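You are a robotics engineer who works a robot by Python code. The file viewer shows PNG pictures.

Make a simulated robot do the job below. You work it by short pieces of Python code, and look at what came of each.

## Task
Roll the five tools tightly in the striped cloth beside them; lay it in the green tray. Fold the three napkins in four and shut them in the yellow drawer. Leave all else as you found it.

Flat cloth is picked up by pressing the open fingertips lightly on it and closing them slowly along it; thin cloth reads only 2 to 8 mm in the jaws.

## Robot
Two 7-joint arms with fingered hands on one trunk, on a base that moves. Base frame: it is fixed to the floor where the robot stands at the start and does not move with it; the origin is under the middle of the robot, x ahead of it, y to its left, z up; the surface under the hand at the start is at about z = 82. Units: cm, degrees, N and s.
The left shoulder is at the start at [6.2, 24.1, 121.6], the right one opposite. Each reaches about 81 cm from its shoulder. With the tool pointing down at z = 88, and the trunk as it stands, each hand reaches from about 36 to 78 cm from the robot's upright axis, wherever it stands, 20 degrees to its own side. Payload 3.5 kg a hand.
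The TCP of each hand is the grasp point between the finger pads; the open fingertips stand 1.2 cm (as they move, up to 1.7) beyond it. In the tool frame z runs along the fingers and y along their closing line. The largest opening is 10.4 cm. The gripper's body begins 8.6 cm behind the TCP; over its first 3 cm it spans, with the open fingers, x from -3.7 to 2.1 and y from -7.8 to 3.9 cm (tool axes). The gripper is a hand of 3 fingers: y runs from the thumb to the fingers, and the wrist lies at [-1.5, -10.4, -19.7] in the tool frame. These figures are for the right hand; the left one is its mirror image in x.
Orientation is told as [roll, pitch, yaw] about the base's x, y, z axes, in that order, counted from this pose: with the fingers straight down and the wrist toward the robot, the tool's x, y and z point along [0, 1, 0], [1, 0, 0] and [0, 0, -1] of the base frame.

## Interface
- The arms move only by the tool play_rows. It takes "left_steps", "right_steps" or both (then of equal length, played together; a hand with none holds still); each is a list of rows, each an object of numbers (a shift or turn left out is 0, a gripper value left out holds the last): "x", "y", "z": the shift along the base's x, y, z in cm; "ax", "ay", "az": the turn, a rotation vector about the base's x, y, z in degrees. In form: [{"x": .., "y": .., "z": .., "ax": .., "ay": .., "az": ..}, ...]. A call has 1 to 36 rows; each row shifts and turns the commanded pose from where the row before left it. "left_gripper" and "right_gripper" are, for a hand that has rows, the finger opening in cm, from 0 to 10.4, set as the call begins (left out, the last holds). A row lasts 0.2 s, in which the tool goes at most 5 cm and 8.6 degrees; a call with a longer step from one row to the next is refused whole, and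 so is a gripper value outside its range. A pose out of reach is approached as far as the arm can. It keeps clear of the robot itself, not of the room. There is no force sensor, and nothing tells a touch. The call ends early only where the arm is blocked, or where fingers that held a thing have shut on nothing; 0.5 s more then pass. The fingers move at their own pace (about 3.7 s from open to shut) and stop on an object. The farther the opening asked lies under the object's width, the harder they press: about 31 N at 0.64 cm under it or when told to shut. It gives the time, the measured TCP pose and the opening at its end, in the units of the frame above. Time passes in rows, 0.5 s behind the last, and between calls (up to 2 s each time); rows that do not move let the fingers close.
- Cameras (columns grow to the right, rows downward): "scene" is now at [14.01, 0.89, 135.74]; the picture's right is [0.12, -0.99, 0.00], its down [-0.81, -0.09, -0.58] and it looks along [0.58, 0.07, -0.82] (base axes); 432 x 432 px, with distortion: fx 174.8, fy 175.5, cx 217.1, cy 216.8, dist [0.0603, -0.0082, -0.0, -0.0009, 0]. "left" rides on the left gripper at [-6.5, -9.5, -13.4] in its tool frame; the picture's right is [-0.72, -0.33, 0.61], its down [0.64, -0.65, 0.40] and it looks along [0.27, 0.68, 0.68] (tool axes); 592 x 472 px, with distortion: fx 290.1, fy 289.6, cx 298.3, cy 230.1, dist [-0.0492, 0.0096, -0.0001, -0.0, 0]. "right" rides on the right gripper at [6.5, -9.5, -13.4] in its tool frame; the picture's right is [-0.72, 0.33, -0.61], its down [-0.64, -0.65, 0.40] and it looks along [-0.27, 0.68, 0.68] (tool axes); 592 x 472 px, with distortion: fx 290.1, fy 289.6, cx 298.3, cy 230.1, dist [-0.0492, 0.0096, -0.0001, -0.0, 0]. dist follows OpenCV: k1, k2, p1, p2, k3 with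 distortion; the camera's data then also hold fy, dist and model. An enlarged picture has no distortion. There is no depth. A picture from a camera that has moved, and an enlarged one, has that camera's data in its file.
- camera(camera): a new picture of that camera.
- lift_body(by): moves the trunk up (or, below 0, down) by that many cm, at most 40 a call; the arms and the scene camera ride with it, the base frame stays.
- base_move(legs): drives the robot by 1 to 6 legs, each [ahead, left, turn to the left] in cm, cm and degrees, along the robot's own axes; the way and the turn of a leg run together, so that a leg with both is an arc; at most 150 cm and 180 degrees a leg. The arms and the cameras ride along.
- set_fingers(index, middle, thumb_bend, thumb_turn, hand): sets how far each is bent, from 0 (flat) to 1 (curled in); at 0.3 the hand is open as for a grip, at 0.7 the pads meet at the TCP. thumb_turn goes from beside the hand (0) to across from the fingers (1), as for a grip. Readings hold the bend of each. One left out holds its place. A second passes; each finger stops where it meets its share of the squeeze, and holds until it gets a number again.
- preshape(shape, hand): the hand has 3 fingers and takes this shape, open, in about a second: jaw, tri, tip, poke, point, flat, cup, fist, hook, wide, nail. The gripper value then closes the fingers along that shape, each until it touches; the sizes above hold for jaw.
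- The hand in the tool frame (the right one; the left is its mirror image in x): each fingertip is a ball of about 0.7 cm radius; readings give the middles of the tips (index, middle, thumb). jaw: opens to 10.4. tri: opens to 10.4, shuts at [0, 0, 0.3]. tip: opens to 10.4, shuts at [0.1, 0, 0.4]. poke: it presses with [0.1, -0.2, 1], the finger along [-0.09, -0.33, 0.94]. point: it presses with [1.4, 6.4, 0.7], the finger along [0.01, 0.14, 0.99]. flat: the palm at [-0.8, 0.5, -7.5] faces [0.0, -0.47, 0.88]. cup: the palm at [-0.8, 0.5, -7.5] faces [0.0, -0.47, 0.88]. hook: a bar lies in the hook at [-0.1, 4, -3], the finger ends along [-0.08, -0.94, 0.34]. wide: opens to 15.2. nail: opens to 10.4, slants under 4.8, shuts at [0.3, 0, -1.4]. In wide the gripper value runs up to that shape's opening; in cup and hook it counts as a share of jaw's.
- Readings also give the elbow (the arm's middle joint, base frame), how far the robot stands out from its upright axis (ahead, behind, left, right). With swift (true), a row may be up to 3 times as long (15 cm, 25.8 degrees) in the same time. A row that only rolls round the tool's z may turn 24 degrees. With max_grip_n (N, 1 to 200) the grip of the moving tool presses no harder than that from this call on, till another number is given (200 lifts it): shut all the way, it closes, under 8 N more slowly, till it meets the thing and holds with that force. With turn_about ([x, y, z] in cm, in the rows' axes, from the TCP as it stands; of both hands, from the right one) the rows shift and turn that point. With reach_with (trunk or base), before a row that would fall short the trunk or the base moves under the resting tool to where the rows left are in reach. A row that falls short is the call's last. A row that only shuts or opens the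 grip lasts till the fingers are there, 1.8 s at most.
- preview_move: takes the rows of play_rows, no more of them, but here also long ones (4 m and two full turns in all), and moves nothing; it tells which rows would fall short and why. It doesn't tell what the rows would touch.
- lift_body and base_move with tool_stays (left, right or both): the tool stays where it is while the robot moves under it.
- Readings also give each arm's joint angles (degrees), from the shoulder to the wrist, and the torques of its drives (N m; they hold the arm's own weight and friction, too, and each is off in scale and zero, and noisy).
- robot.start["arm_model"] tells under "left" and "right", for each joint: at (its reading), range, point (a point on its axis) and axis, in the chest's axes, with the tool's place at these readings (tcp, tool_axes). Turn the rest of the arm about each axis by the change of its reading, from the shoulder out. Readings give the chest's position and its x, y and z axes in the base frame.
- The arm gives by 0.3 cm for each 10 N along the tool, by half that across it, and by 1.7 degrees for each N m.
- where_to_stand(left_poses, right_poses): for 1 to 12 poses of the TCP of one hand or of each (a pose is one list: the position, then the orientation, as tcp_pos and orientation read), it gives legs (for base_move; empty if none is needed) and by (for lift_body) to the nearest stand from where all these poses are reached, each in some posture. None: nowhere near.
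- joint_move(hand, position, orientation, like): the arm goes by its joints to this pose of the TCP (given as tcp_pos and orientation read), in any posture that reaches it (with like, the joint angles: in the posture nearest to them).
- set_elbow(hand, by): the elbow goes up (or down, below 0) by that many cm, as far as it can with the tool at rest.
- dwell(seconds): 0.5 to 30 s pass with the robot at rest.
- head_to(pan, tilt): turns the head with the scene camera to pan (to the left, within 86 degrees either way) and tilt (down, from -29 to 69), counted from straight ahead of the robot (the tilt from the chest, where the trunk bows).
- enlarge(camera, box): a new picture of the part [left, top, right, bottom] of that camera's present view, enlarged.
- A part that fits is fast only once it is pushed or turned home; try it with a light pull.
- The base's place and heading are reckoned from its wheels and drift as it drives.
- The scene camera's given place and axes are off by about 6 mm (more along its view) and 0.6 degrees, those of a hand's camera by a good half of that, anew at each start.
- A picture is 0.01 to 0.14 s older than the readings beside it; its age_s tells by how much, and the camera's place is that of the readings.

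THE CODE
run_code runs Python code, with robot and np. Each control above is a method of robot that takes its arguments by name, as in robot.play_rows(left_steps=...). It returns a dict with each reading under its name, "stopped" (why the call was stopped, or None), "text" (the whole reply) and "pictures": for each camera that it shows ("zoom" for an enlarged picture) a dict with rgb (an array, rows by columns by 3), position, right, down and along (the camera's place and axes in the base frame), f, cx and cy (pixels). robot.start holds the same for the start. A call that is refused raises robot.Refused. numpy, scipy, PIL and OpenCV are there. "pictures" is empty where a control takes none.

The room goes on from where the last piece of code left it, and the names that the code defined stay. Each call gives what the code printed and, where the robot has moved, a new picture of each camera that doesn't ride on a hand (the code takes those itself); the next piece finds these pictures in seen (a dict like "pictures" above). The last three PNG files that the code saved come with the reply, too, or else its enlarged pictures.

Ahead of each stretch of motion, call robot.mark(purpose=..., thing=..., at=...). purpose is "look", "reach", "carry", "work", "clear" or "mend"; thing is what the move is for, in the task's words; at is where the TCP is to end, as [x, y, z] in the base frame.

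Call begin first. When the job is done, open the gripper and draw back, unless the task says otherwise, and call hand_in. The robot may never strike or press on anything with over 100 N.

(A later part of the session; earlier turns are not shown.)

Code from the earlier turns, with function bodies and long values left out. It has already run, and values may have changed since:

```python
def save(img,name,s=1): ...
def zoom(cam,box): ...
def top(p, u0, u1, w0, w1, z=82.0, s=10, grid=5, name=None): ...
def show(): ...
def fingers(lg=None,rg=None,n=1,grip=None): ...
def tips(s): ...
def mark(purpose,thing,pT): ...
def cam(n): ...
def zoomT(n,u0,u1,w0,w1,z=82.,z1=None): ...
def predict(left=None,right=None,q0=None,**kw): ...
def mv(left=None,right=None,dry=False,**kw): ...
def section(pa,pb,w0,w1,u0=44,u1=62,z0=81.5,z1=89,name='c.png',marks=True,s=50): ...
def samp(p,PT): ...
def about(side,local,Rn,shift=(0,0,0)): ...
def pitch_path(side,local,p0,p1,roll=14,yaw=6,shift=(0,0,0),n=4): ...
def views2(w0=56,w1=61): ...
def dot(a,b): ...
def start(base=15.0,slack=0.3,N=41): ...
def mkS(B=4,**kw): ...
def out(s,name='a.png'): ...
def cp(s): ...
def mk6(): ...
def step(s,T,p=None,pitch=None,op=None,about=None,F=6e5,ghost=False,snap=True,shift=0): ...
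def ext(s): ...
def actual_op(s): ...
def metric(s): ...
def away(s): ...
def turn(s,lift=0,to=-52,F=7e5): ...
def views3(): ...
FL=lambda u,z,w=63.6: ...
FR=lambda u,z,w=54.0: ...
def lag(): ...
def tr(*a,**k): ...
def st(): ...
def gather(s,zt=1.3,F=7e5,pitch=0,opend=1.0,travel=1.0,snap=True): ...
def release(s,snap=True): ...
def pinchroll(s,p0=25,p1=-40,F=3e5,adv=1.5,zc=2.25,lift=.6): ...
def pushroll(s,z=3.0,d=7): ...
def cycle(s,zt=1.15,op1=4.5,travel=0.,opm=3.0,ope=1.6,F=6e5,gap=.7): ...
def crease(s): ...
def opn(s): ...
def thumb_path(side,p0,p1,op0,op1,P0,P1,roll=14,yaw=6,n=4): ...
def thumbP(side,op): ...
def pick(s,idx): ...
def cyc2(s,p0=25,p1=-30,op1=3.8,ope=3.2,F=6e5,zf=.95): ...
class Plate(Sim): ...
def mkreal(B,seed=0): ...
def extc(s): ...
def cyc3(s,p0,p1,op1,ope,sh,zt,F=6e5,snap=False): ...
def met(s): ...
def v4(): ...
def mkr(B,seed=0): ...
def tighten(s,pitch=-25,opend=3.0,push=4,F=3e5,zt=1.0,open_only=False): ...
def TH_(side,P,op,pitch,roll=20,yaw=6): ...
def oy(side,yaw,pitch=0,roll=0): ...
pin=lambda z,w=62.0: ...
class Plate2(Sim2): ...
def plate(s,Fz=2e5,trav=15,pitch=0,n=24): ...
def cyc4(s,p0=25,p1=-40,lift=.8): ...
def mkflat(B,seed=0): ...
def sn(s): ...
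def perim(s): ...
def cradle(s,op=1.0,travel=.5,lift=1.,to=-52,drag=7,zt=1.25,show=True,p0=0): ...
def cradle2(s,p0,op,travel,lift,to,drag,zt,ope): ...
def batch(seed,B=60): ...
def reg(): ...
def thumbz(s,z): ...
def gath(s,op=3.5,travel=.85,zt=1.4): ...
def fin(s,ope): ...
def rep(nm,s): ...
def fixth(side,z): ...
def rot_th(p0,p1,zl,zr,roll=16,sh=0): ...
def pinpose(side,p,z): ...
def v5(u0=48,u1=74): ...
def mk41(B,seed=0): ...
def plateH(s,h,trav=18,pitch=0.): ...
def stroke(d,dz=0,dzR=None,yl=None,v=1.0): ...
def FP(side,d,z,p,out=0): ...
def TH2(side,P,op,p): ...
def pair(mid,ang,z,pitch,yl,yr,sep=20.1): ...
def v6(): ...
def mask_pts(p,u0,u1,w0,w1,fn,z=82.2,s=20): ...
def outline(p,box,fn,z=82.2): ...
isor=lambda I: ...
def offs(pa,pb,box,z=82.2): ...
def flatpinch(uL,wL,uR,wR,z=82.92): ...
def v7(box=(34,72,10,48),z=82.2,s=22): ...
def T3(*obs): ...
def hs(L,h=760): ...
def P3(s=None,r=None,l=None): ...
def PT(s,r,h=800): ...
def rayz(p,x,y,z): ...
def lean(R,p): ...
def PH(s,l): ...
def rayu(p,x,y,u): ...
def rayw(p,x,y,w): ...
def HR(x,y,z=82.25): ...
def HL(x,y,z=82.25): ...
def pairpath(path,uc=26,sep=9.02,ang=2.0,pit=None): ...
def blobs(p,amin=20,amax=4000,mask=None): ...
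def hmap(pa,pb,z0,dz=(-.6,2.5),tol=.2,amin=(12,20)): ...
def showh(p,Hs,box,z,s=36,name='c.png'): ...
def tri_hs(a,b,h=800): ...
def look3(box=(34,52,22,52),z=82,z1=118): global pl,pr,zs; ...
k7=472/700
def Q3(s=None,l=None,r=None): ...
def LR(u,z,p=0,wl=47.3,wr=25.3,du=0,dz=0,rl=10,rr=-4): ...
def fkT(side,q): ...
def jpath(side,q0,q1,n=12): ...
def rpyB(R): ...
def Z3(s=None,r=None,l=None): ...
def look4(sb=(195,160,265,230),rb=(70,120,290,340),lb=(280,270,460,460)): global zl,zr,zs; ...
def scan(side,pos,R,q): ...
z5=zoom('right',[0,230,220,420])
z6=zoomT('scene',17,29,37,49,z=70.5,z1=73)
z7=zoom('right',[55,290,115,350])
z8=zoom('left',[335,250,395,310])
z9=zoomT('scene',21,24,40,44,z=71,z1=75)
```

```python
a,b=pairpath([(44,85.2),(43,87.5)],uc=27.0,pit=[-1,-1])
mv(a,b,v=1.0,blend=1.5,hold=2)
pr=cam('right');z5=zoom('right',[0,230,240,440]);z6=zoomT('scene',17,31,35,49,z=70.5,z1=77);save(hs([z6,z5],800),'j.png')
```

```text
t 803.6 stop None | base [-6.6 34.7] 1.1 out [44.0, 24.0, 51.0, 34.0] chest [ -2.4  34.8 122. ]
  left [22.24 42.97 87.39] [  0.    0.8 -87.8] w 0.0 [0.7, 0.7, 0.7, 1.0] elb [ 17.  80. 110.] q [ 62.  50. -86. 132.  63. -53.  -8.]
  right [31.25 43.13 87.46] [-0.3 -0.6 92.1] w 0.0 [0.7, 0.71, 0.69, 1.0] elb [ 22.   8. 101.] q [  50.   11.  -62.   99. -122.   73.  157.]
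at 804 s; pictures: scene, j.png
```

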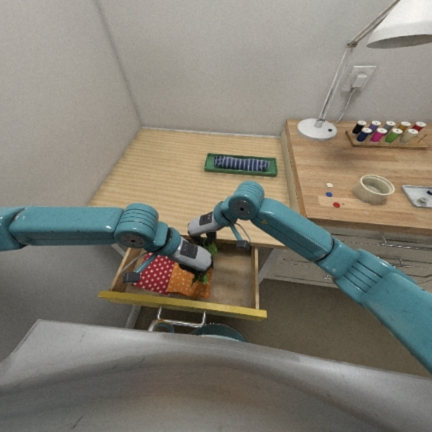

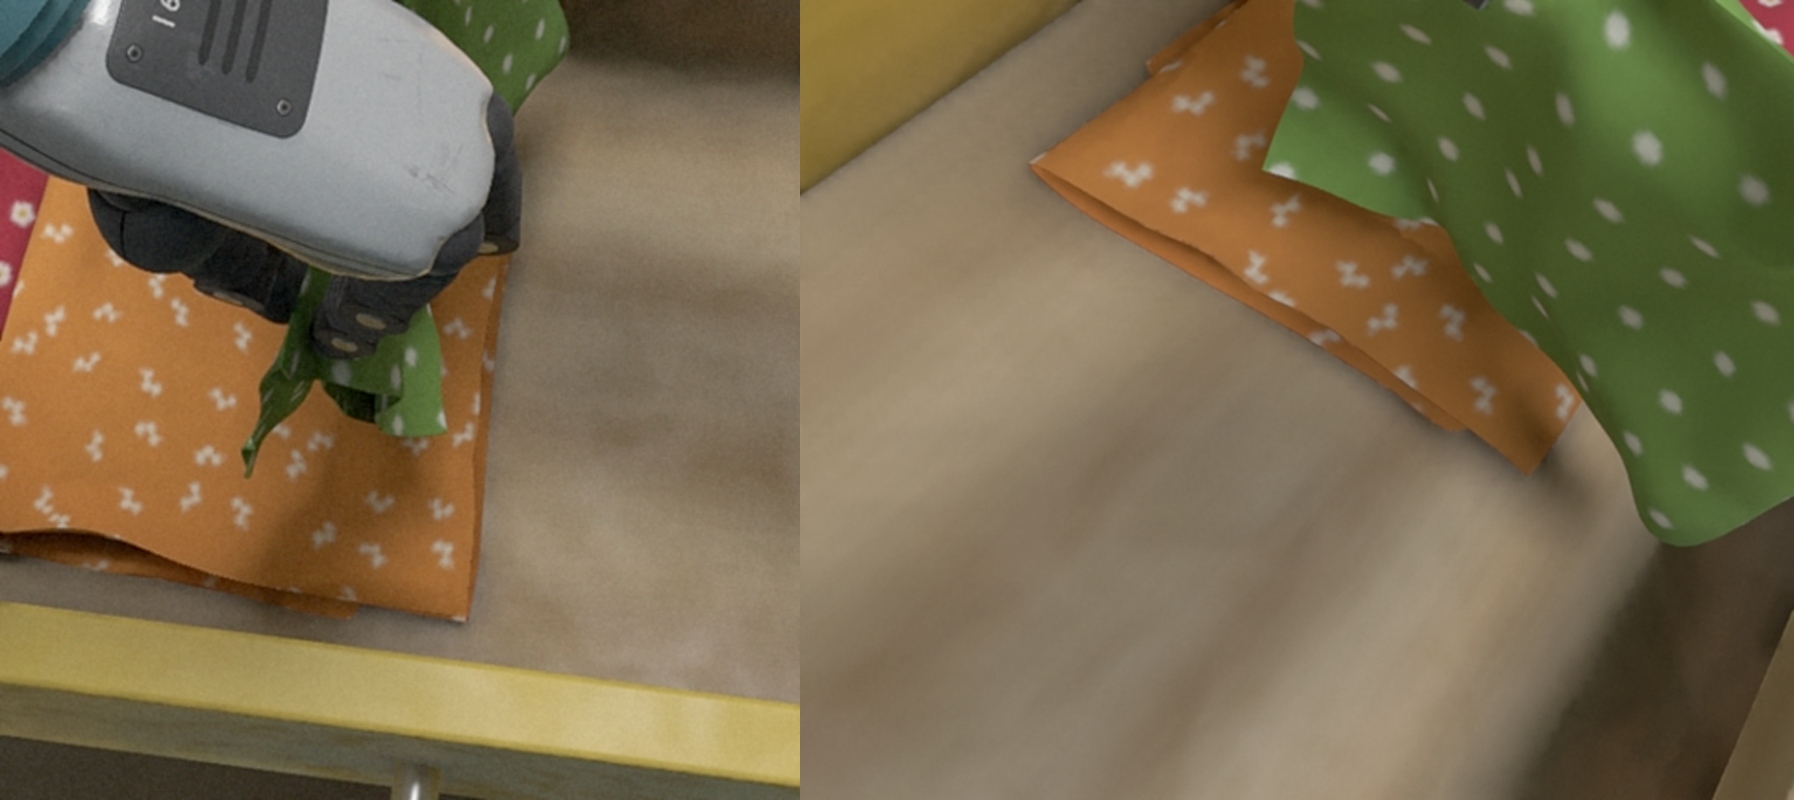

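```python
a,b=pairpath([(47,85),(47,81.4),(43.5,81.0),(39.5,80.3)],uc=26.0,pit=[-1,-1,-3,-4])
mark('carry','green napkin',(30.6,32,72.5))
mv(a,b,v=1.3,blend=1.5)
pl=cam('left');pr=cam('right');zs=zoomT('scene',14,38,26,56,z=70.5,z1=84)
save(hs([zs],900),'k.png');save(hs([pl,pr],700),'l.png')
```

```text
t 807.2 stop None | base [-6.6 34.7] 1.1 out [44.0, 24.0, 46.0, 38.0] chest [ -2.4  34.8 121.8]
  left [21.33 39.42 80.23] [ -0.2   4.  -88. ] w 0.0 [0.7, 0.7, 0.7, 1.0] elb [ 18.  76. 105.] q [ 55.  39. -90. 122.  51. -53.  -5.]
  right [30.35 39.65 80.3 ] [-0.2 -3.6 91.8] w 0.0 [0.7, 0.71, 0.69, 1.0] elb [18.  4. 98.] q [  42.   19.  -63.   97. -120.   61.  147.]
at 807 s; pictures: scene, k.png, l.png
```

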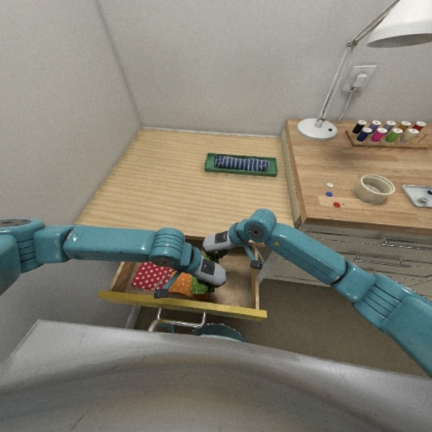

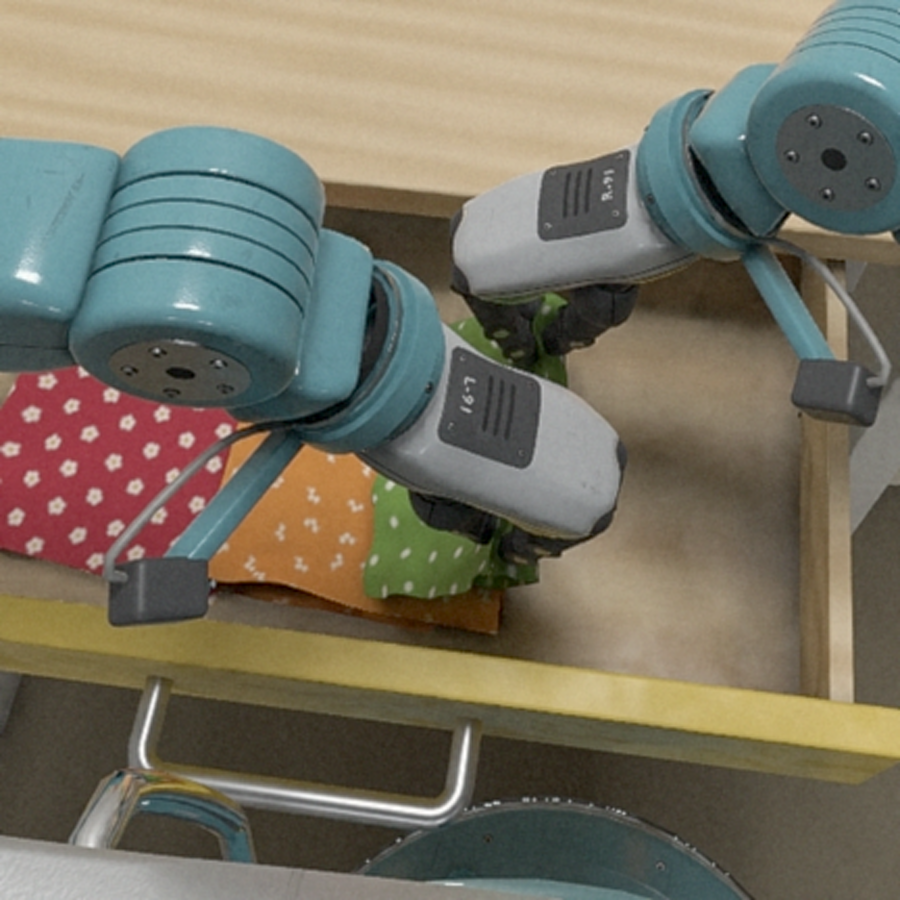

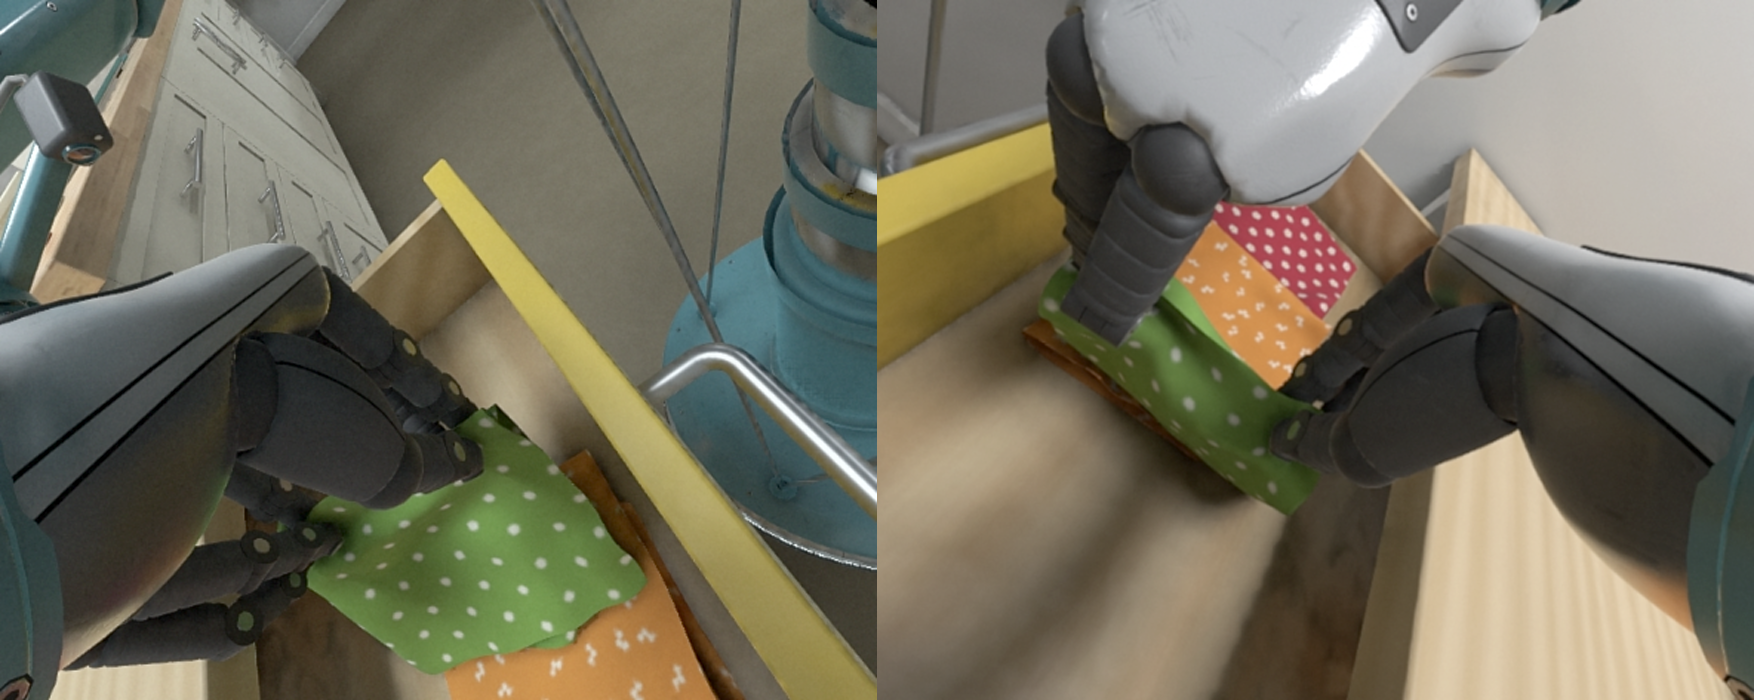

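```python
print(Q3((566,385),None,(1288,515)),[rayu(pr,(1288-877)*k7,515*k7,u) for u in (33,33.5,34)])
z5=zoom('right',[80,170,320,370]);z6=zoomT('scene',18,26,35,48,z=70.5,z1=80);save(hs([z5],800),'m.png');save(hs([z6],800),'n.png')
```

```text
(array([30.7, 37.8, 77.5]), array([1.68, 1.68])) [array([33. , 38.1, 76.6]), array([33.5, 38.6, 75.7]), array([34. , 39.1, 74.7])]
at 807 s; pictures: m.png, n.png
```

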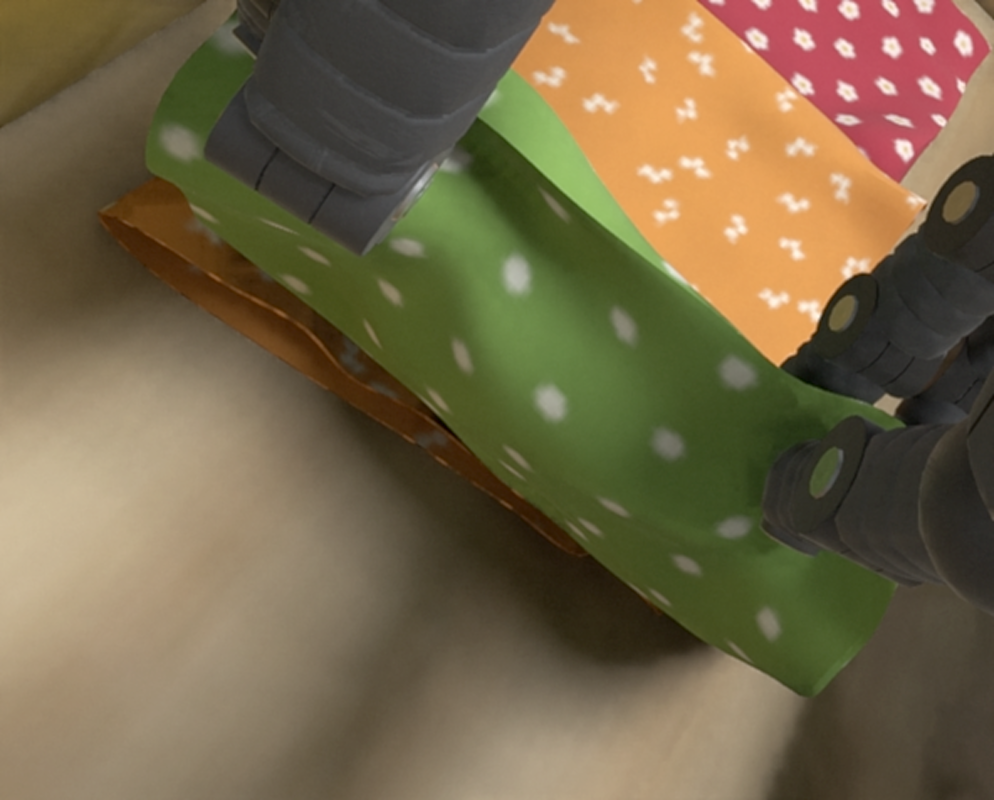

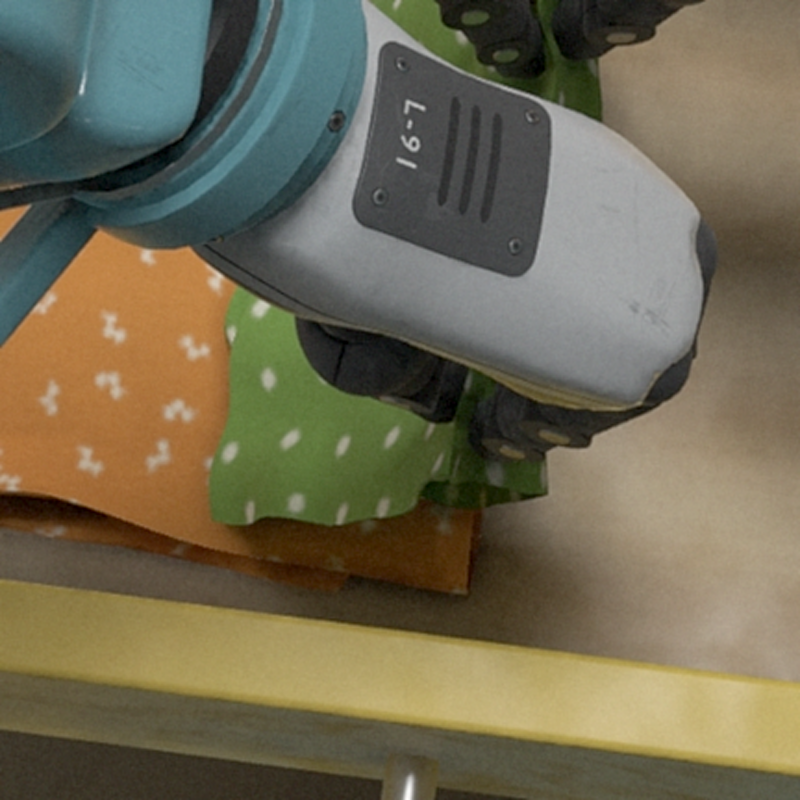

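```python
a2,b2=pairpath([(36,78.2),(33.5,75.3),(32.1,72.5)],uc=26.0,pit=[-4,-3,-1])
mv(a2,b2,v=1.2,blend=2)
pl=cam('left');pr=cam('right');zs=zoomT('scene',14,38,24,56,z=70.5,z1=80)
top(zs,15,37,24,56,z=71.2,s=28,grid=2,name='c.png');save(hs([pl,pr],700),'b.png')
```

```text
t 809.6 stop None | base [-6.6 34.7] 1.1 out [44.0, 24.0, 39.0, 42.0] chest [ -2.4  34.8 121.8]
  left [21.64 32.01 72.51] [  0.2   0.9 -87.9] w 0.0 [0.7, 0.7, 0.7, 1.0] elb [ 18.  69. 100.] q [ 47.  24. -92. 102.  44. -44.  -7.]
  right [30.63 32.24 72.67] [-0.4 -0.8 92. ] w 0.0 [0.7, 0.71, 0.69, 1.0] elb [15.  0. 98.] q [  36.   26.  -63.   90. -116.   55.  133.]
at 810 s; pictures: scene, c.png, b.png
```

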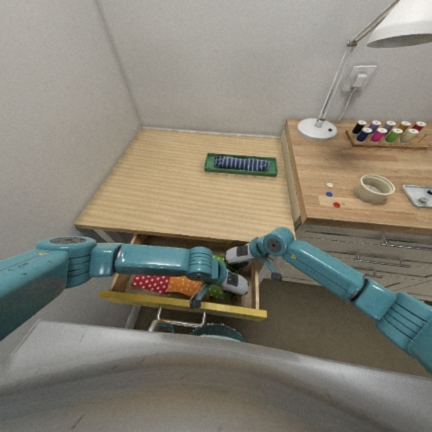

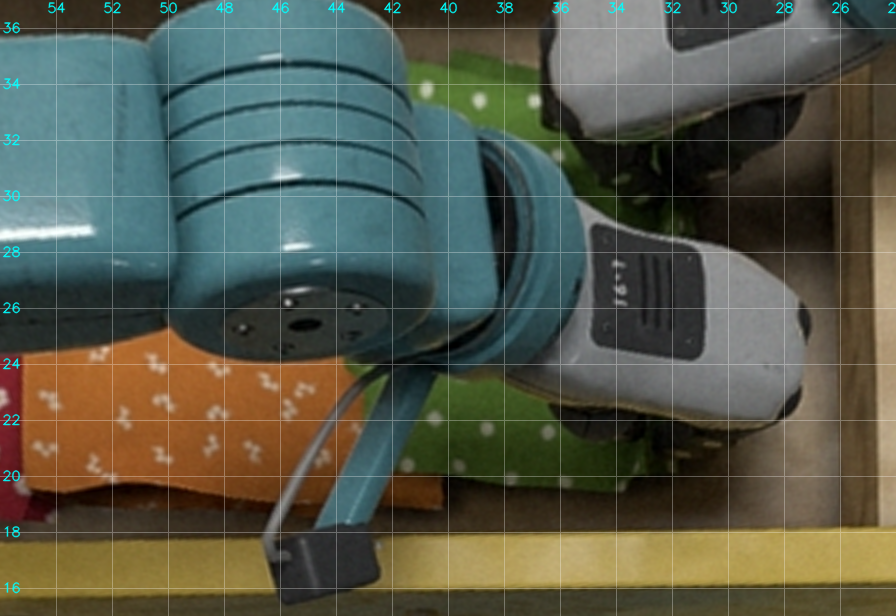

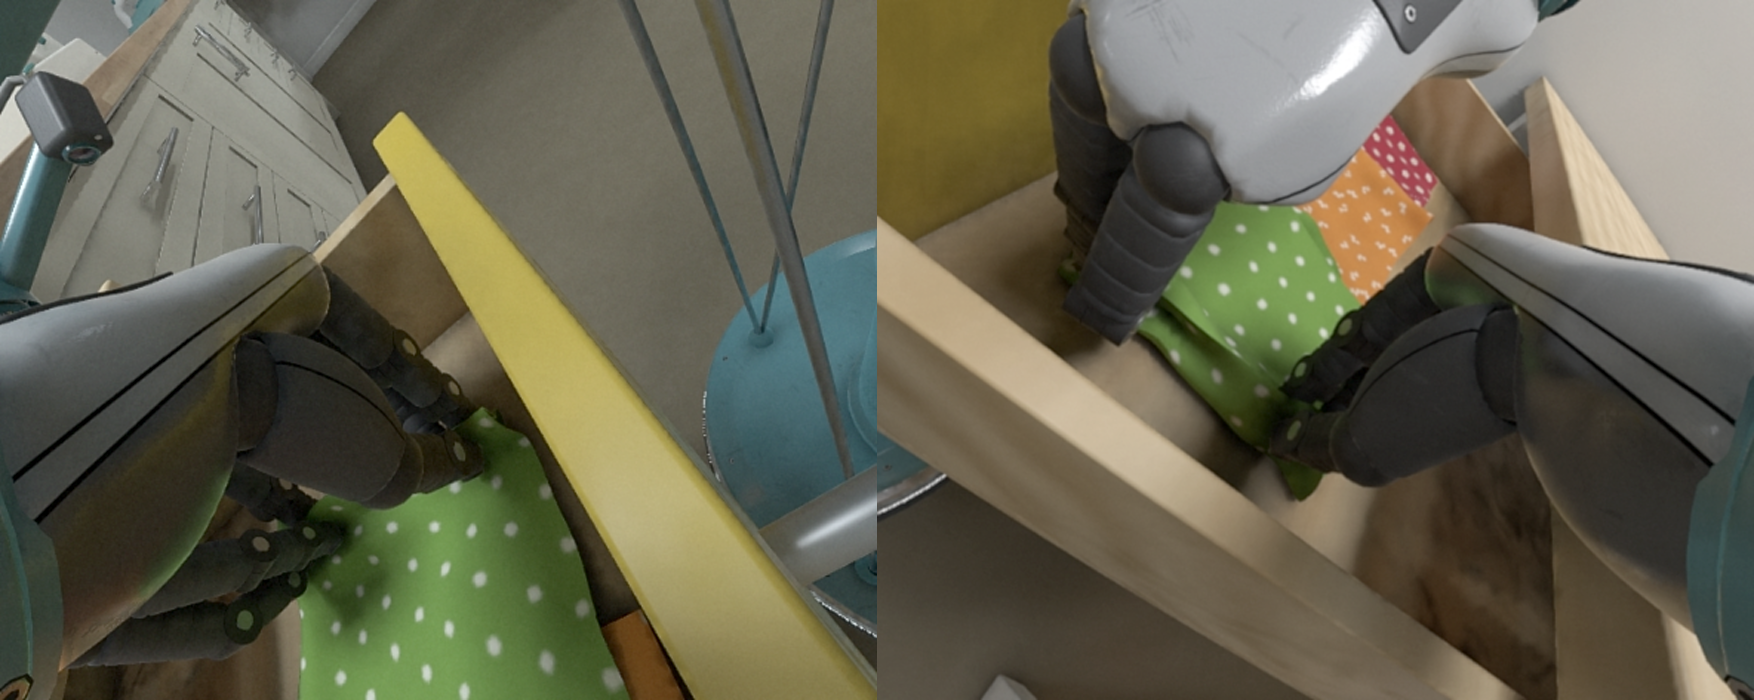

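```python
z6=zoomT('scene',31,37,35,45,z=70.5,z1=72);z9=zoomT('scene',17,24,30,46,z=70.5,z1=72);z5=zoom('right',[200,110,400,260]);z8=zoom('left',[180,260,460,472])
save(hs([z6,z9],800),'m.png');save(hs([z5,z8],700),'n.png');print(tips('right'),tips('left'))
```

```text
[[29.78724189 32.3931678  72.25669946]
 [31.6841541  32.48742334 72.40036559]
 [30.64046545 31.15097644 72.3346108 ]] [[20.98108729 31.83795238 72.17534818]
 [22.72317898 31.55390272 72.02590812]
 [21.71133037 33.21668443 72.11928578]]
at 810 s; pictures: m.png, n.png
```

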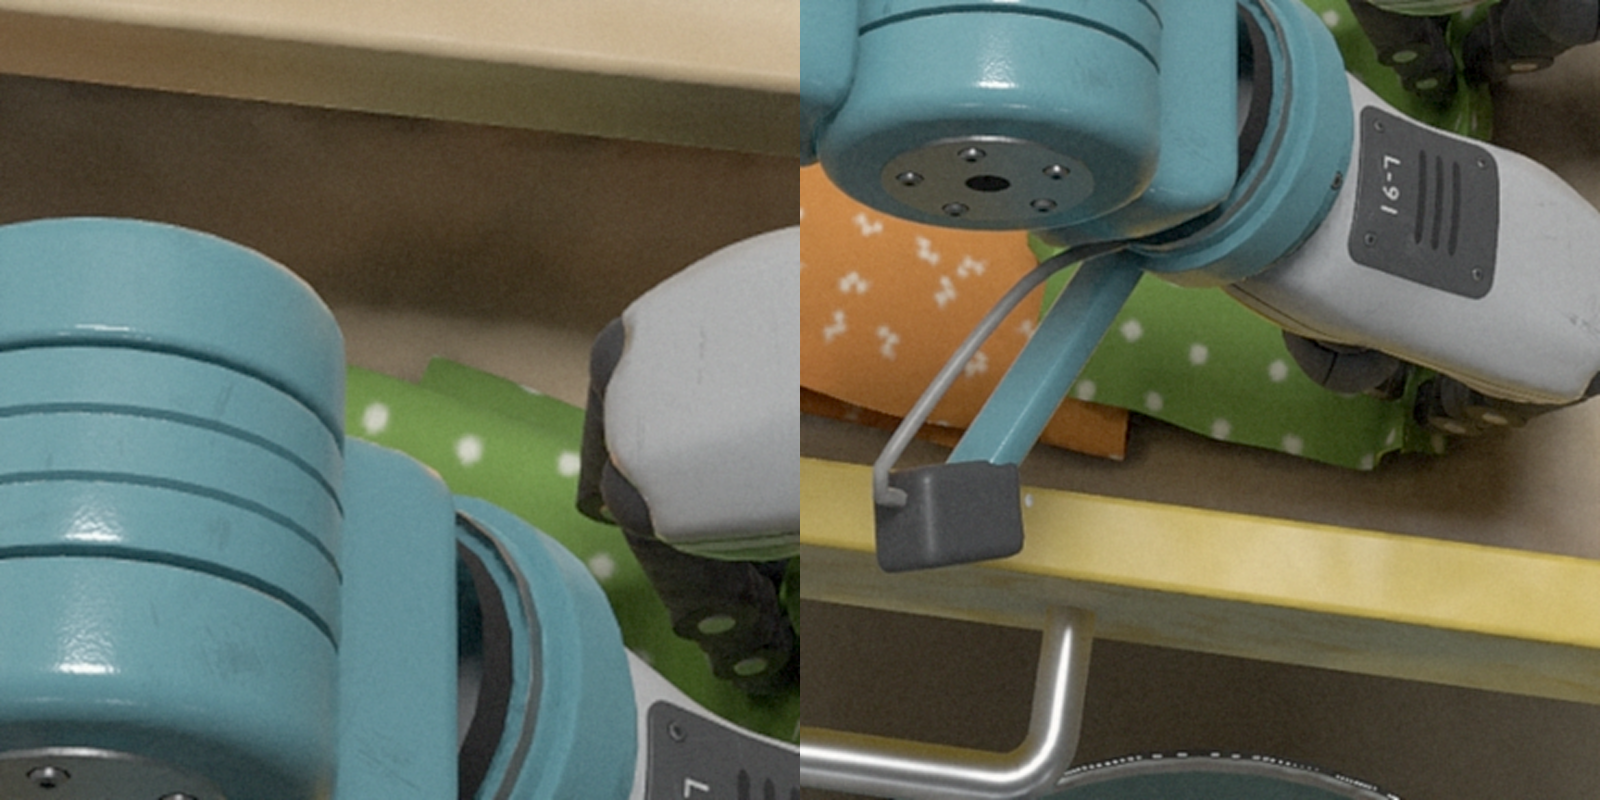

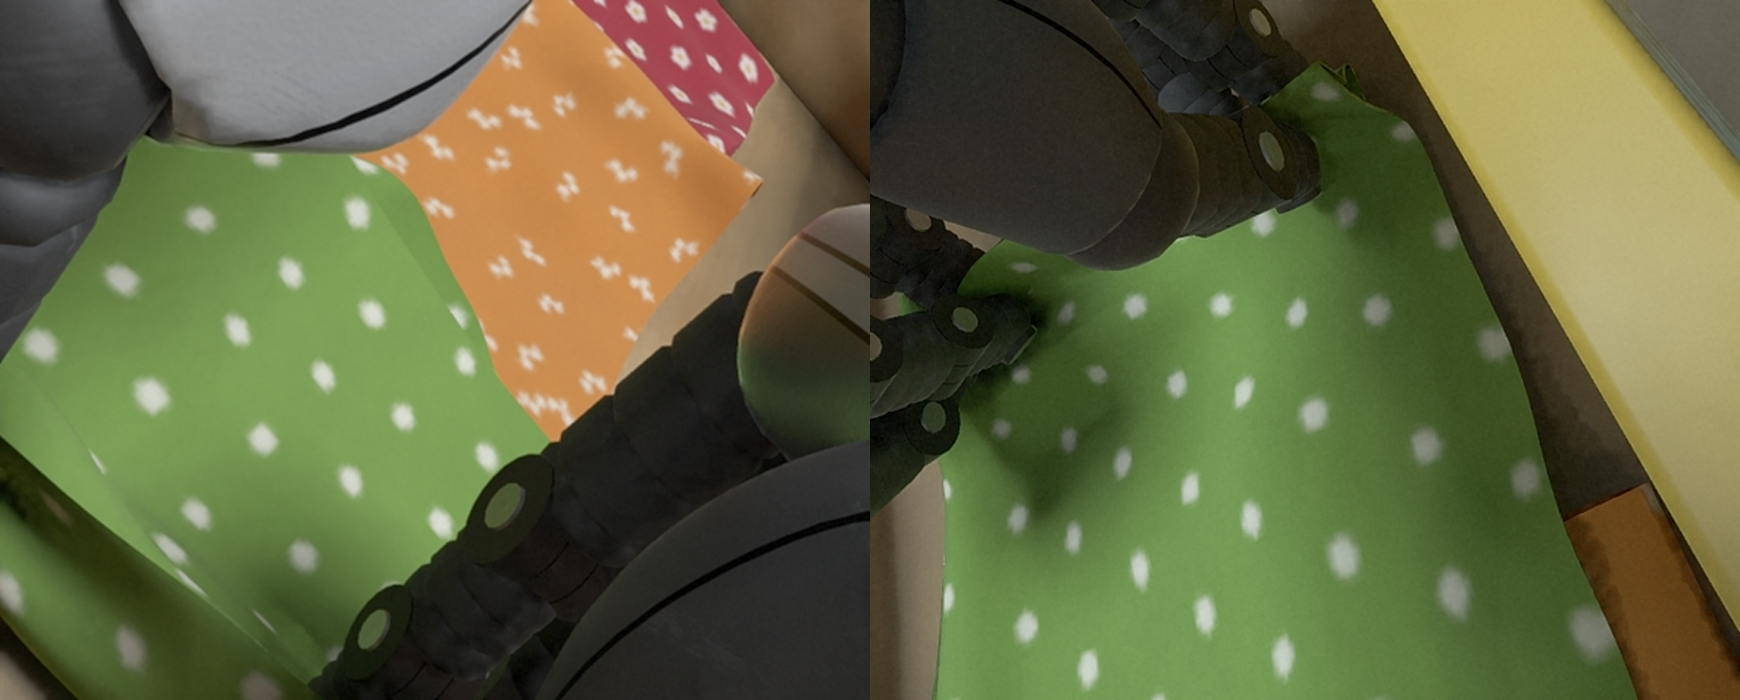

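```python
a2,b2=pairpath([(31.7,73.5),(30.9,73.8)],uc=26.0,pit=[-1,-2])
mv(a2,b2,v=.7,blend=1,quiet=True)
z6=zoomT('scene',15,37,24,50,z=70.5,z1=72);top(z6,15,37,24,50,z=71.2,s=28,grid=2,name='c.png');save(hs([cam('left'),cam('right')],700),'b.png');show()
```

```text
t 810.9 stop None | base [-6.6 34.7] 1.1 out [44.0, 24.0, 38.0, 44.0] chest [ -2.4  34.8 121.9]
  left [21.67 30.87 73.75] [  0.1   1.8 -87.9] w 0.0 [0.7, 0.7, 0.7, 1.0] elb [ 18.  68. 100.] q [ 48.  22. -92. 102.  44. -47.  -5.]
  right [30.67 30.95 73.79] [-0.3 -1.6 92.1] w 0.0 [0.7, 0.71, 0.69, 1.0] elb [15. -1. 98.] q [  37.   29.  -63.   93. -113.   55.  132.]
at 811 s; pictures: scene, c.png, b.png
```

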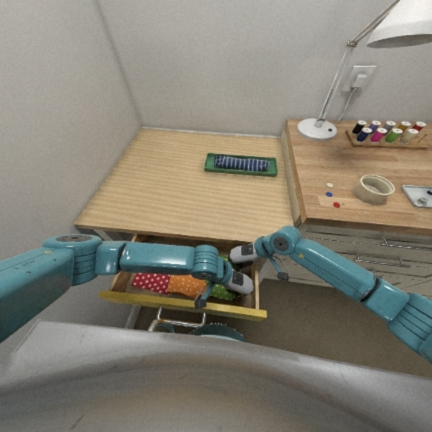

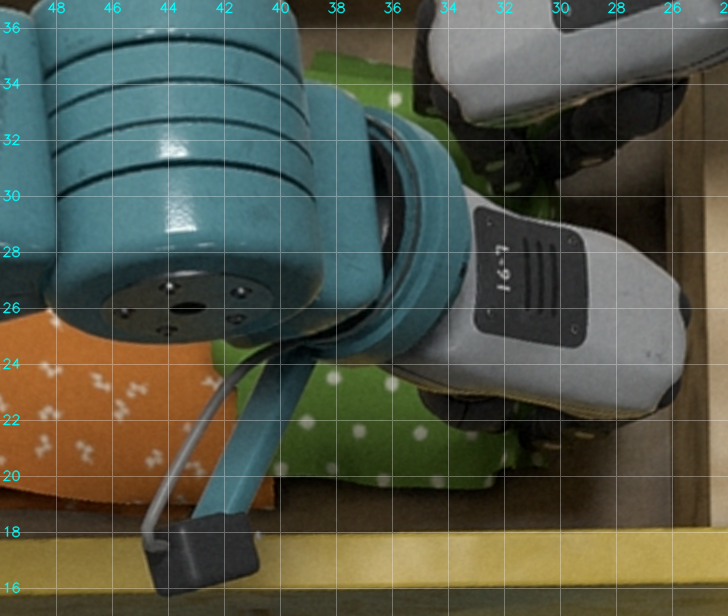

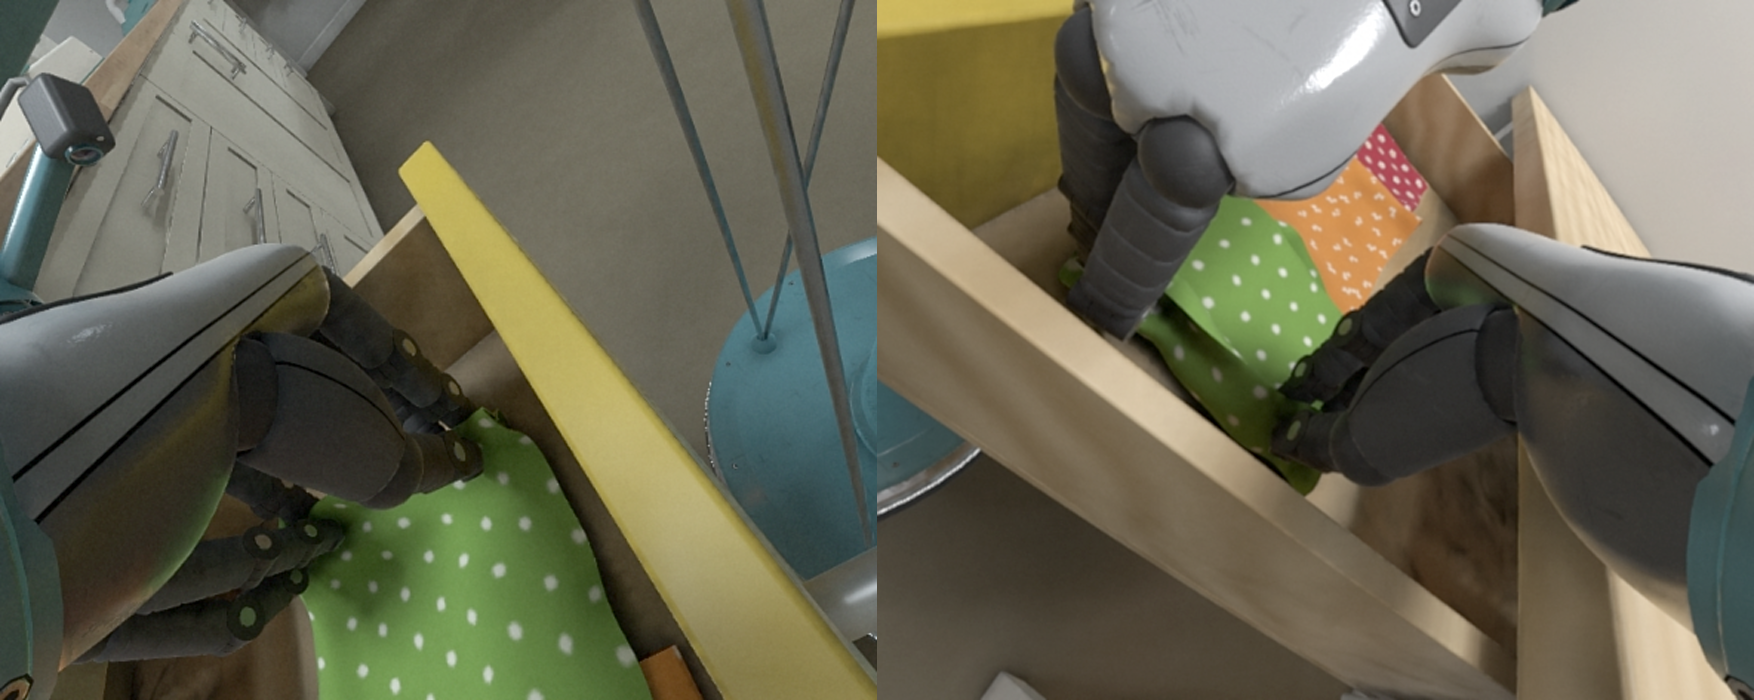

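```python
z6=zoomT('scene',33,36,34,41,z=70.5,z1=71.5);z5=zoom('right',[230,260,330,350]);z7=zoom('right',[110,150,300,320])
save(hs([z6,z5],700),'m.png');save(hs([z7],800),'n.png')
```

```text
at 811 s; pictures: m.png, n.png
```

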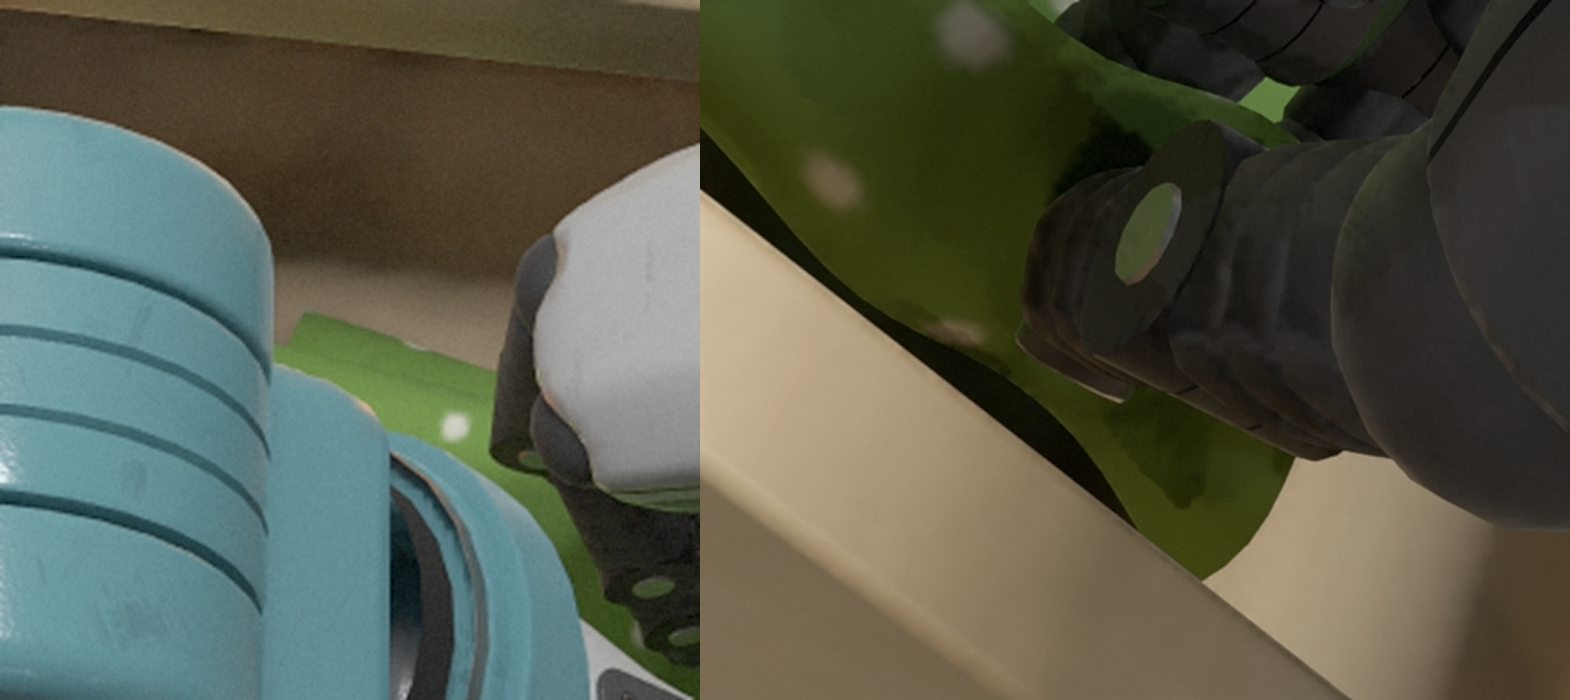

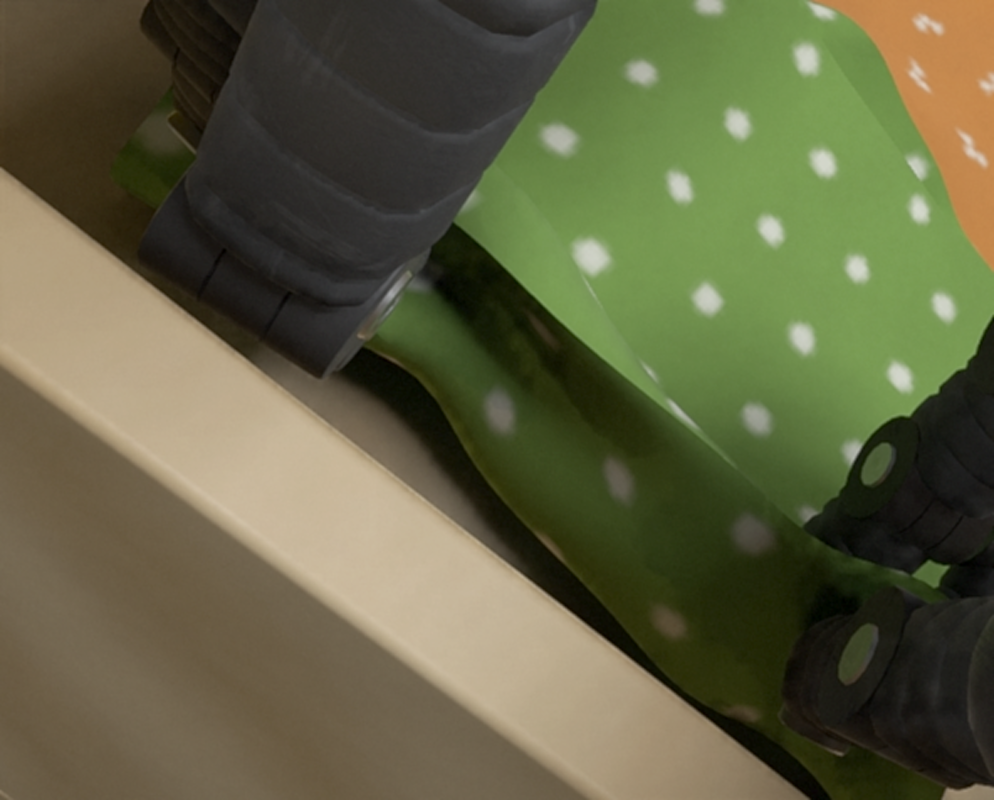

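```python
pr=cam('right');pl=cam('left')
print('top hem',[rayz(z7,x*476/800,y*476/800,71.6) for x,y in [(815,5),(865,30),(930,180),(990,270)]])
print([rayz(pr,(x-877)*k7,y*k7,71.5) for x,y in [(1255,200),(1295,228),(1320,275),(1342,312)]])
print('bottom far',rayz(z6,303*432/700,313*432/700,71.0))
z5=zoom('right',[250,120,400,270]);save(hs([z5],800),'m.png')
```

```text
top hem [array([24.3, 42.8, 71.6]), array([25.3, 43.4, 71.6]), array([28.1, 41.4, 71.6]), array([30.1, 40.7, 71.6])]
[array([22.4, 42.6, 71.5]), array([25.2, 43.5, 71.5]), array([28.2, 41.9, 71.5]), array([30.5, 40.8, 71.5])]
bottom far [35.2 38.7 71. ]
at 811 s; pictures: m.png
```

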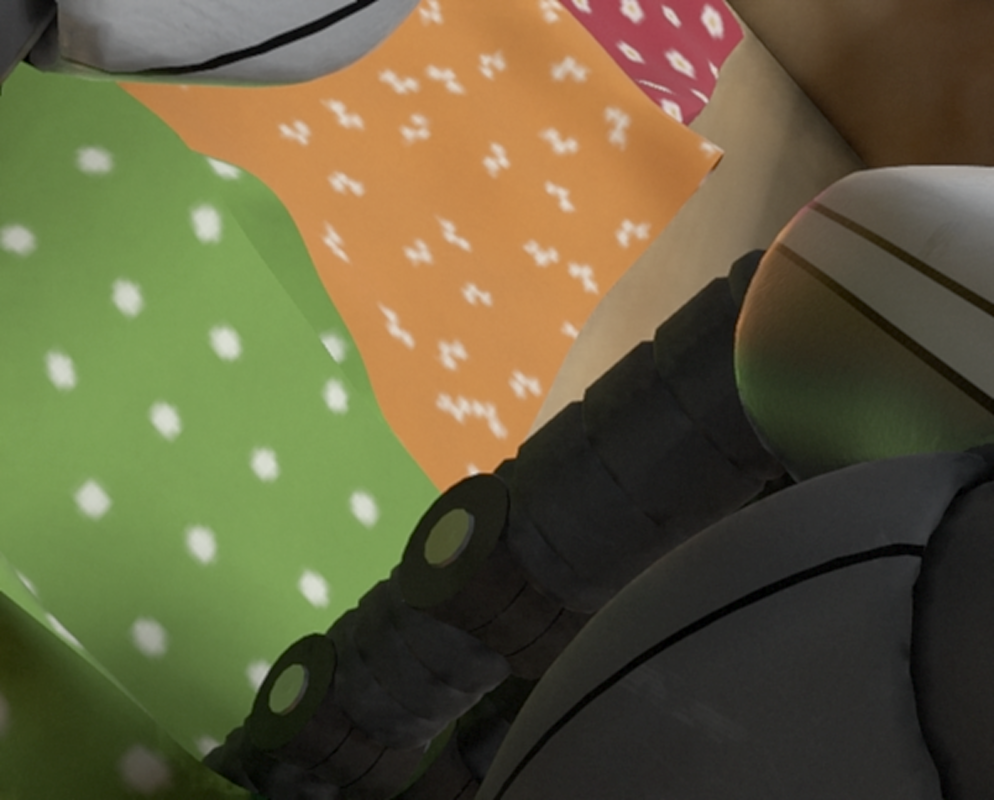

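```python
mark('clear','green napkin',(32,24,92))
fingers(lg=1.4,rg=1.4,n=3)
a,b=pairpath([(30.7,77),(31.5,83)],uc=26.0,pit=[-2,-2])
a+=[((24,44,93),oy('left',-60,0,0))];b+=[((32,24,93),oy('right',75,0,0))]
r=mv(a,b,dry=True,v=2.4,blend=3)
```

```text
left q [ 56.  52. -72. 144.  48. -67.  27.] elb end [ 15.  81. 109.] max w 81.1 min z 99.8 err 0.2
right q [  46.   46.  -49.  125. -110.   71.  168.] elb end [ 16.  -9. 106.] max w -1.3 min z 98.4 err 0.0
12 rows: every row is in reach
left fingertips at the last pose, as now bent (base frame): [[44.1, 21.2, 92.5], [45.8, 21.0, 92.5], [44.9, 24.0, 92.6]]
right fingertips at the last pose, as now bent (base frame): [[40.7, 2.8, 92.6], [41.8, 1.5, 92.6], [38.9, 0.4, 92.7]]
at 812 s; pictures: scene
```

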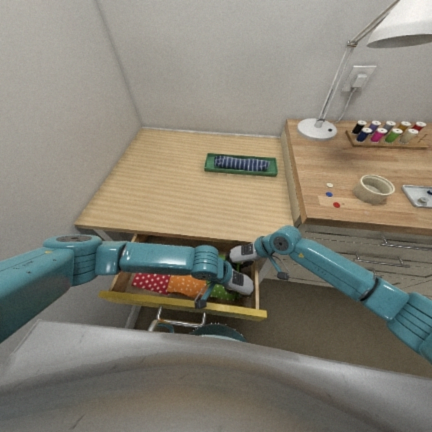

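```python
a,b=pairpath([(30.7,77),(31.5,83)],uc=26.0,pit=[-2,-2])
a+=[((26,43,92),oy('left',-72,0,0))];b+=[((32.5,23,92),oy('right',92,-3,0))]
o=predict(a,b);print({s:v[0].round() for s,v in o.items()})
mv(a,b,v=2.4,blend=3)
pl=cam('left');pr=cam('right');zs=zoomT('scene',14,38,24,70,z=70.5,z1=74);z6=zoomT('scene',17,37,25,46,z=70.5,z1=73)
top(z6,15,37,24,48,z=71.2,s=34,grid=2,name='c.png');save(hs([pl,pr],700),'b.png');save(hs([zs],900),'a.png')
```

```text
{'left': array([ 61.,  49., -74., 135.,  59., -60.,   9.]), 'right': array([ 48.,  46., -50., 115., -94.,  71., 141.])}
t 815.0 stop None | base [-6.6 34.7] 1.1 out [46.0, 24.0, 52.0, 52.0] chest [ -2.4  34.8 121.9]
  left [25.95 43.06 91.97] [ -0.   -0.2 -71.7] w 1.58 [0.65, 0.65, 0.64, 1.0] elb [ 17.  80. 110.] q [ 61.  50. -75. 135.  59. -60.  10.]
  right [32.56 22.94 92.03] [-0.4 -2.8 92. ] w 1.39 [0.64, 0.64, 0.64, 1.0] elb [ 16.  -9. 106.] q [ 47.  46. -48. 116. -95.  72. 142.]
at 815 s; pictures: scene, c.png, b.png, a.png
```

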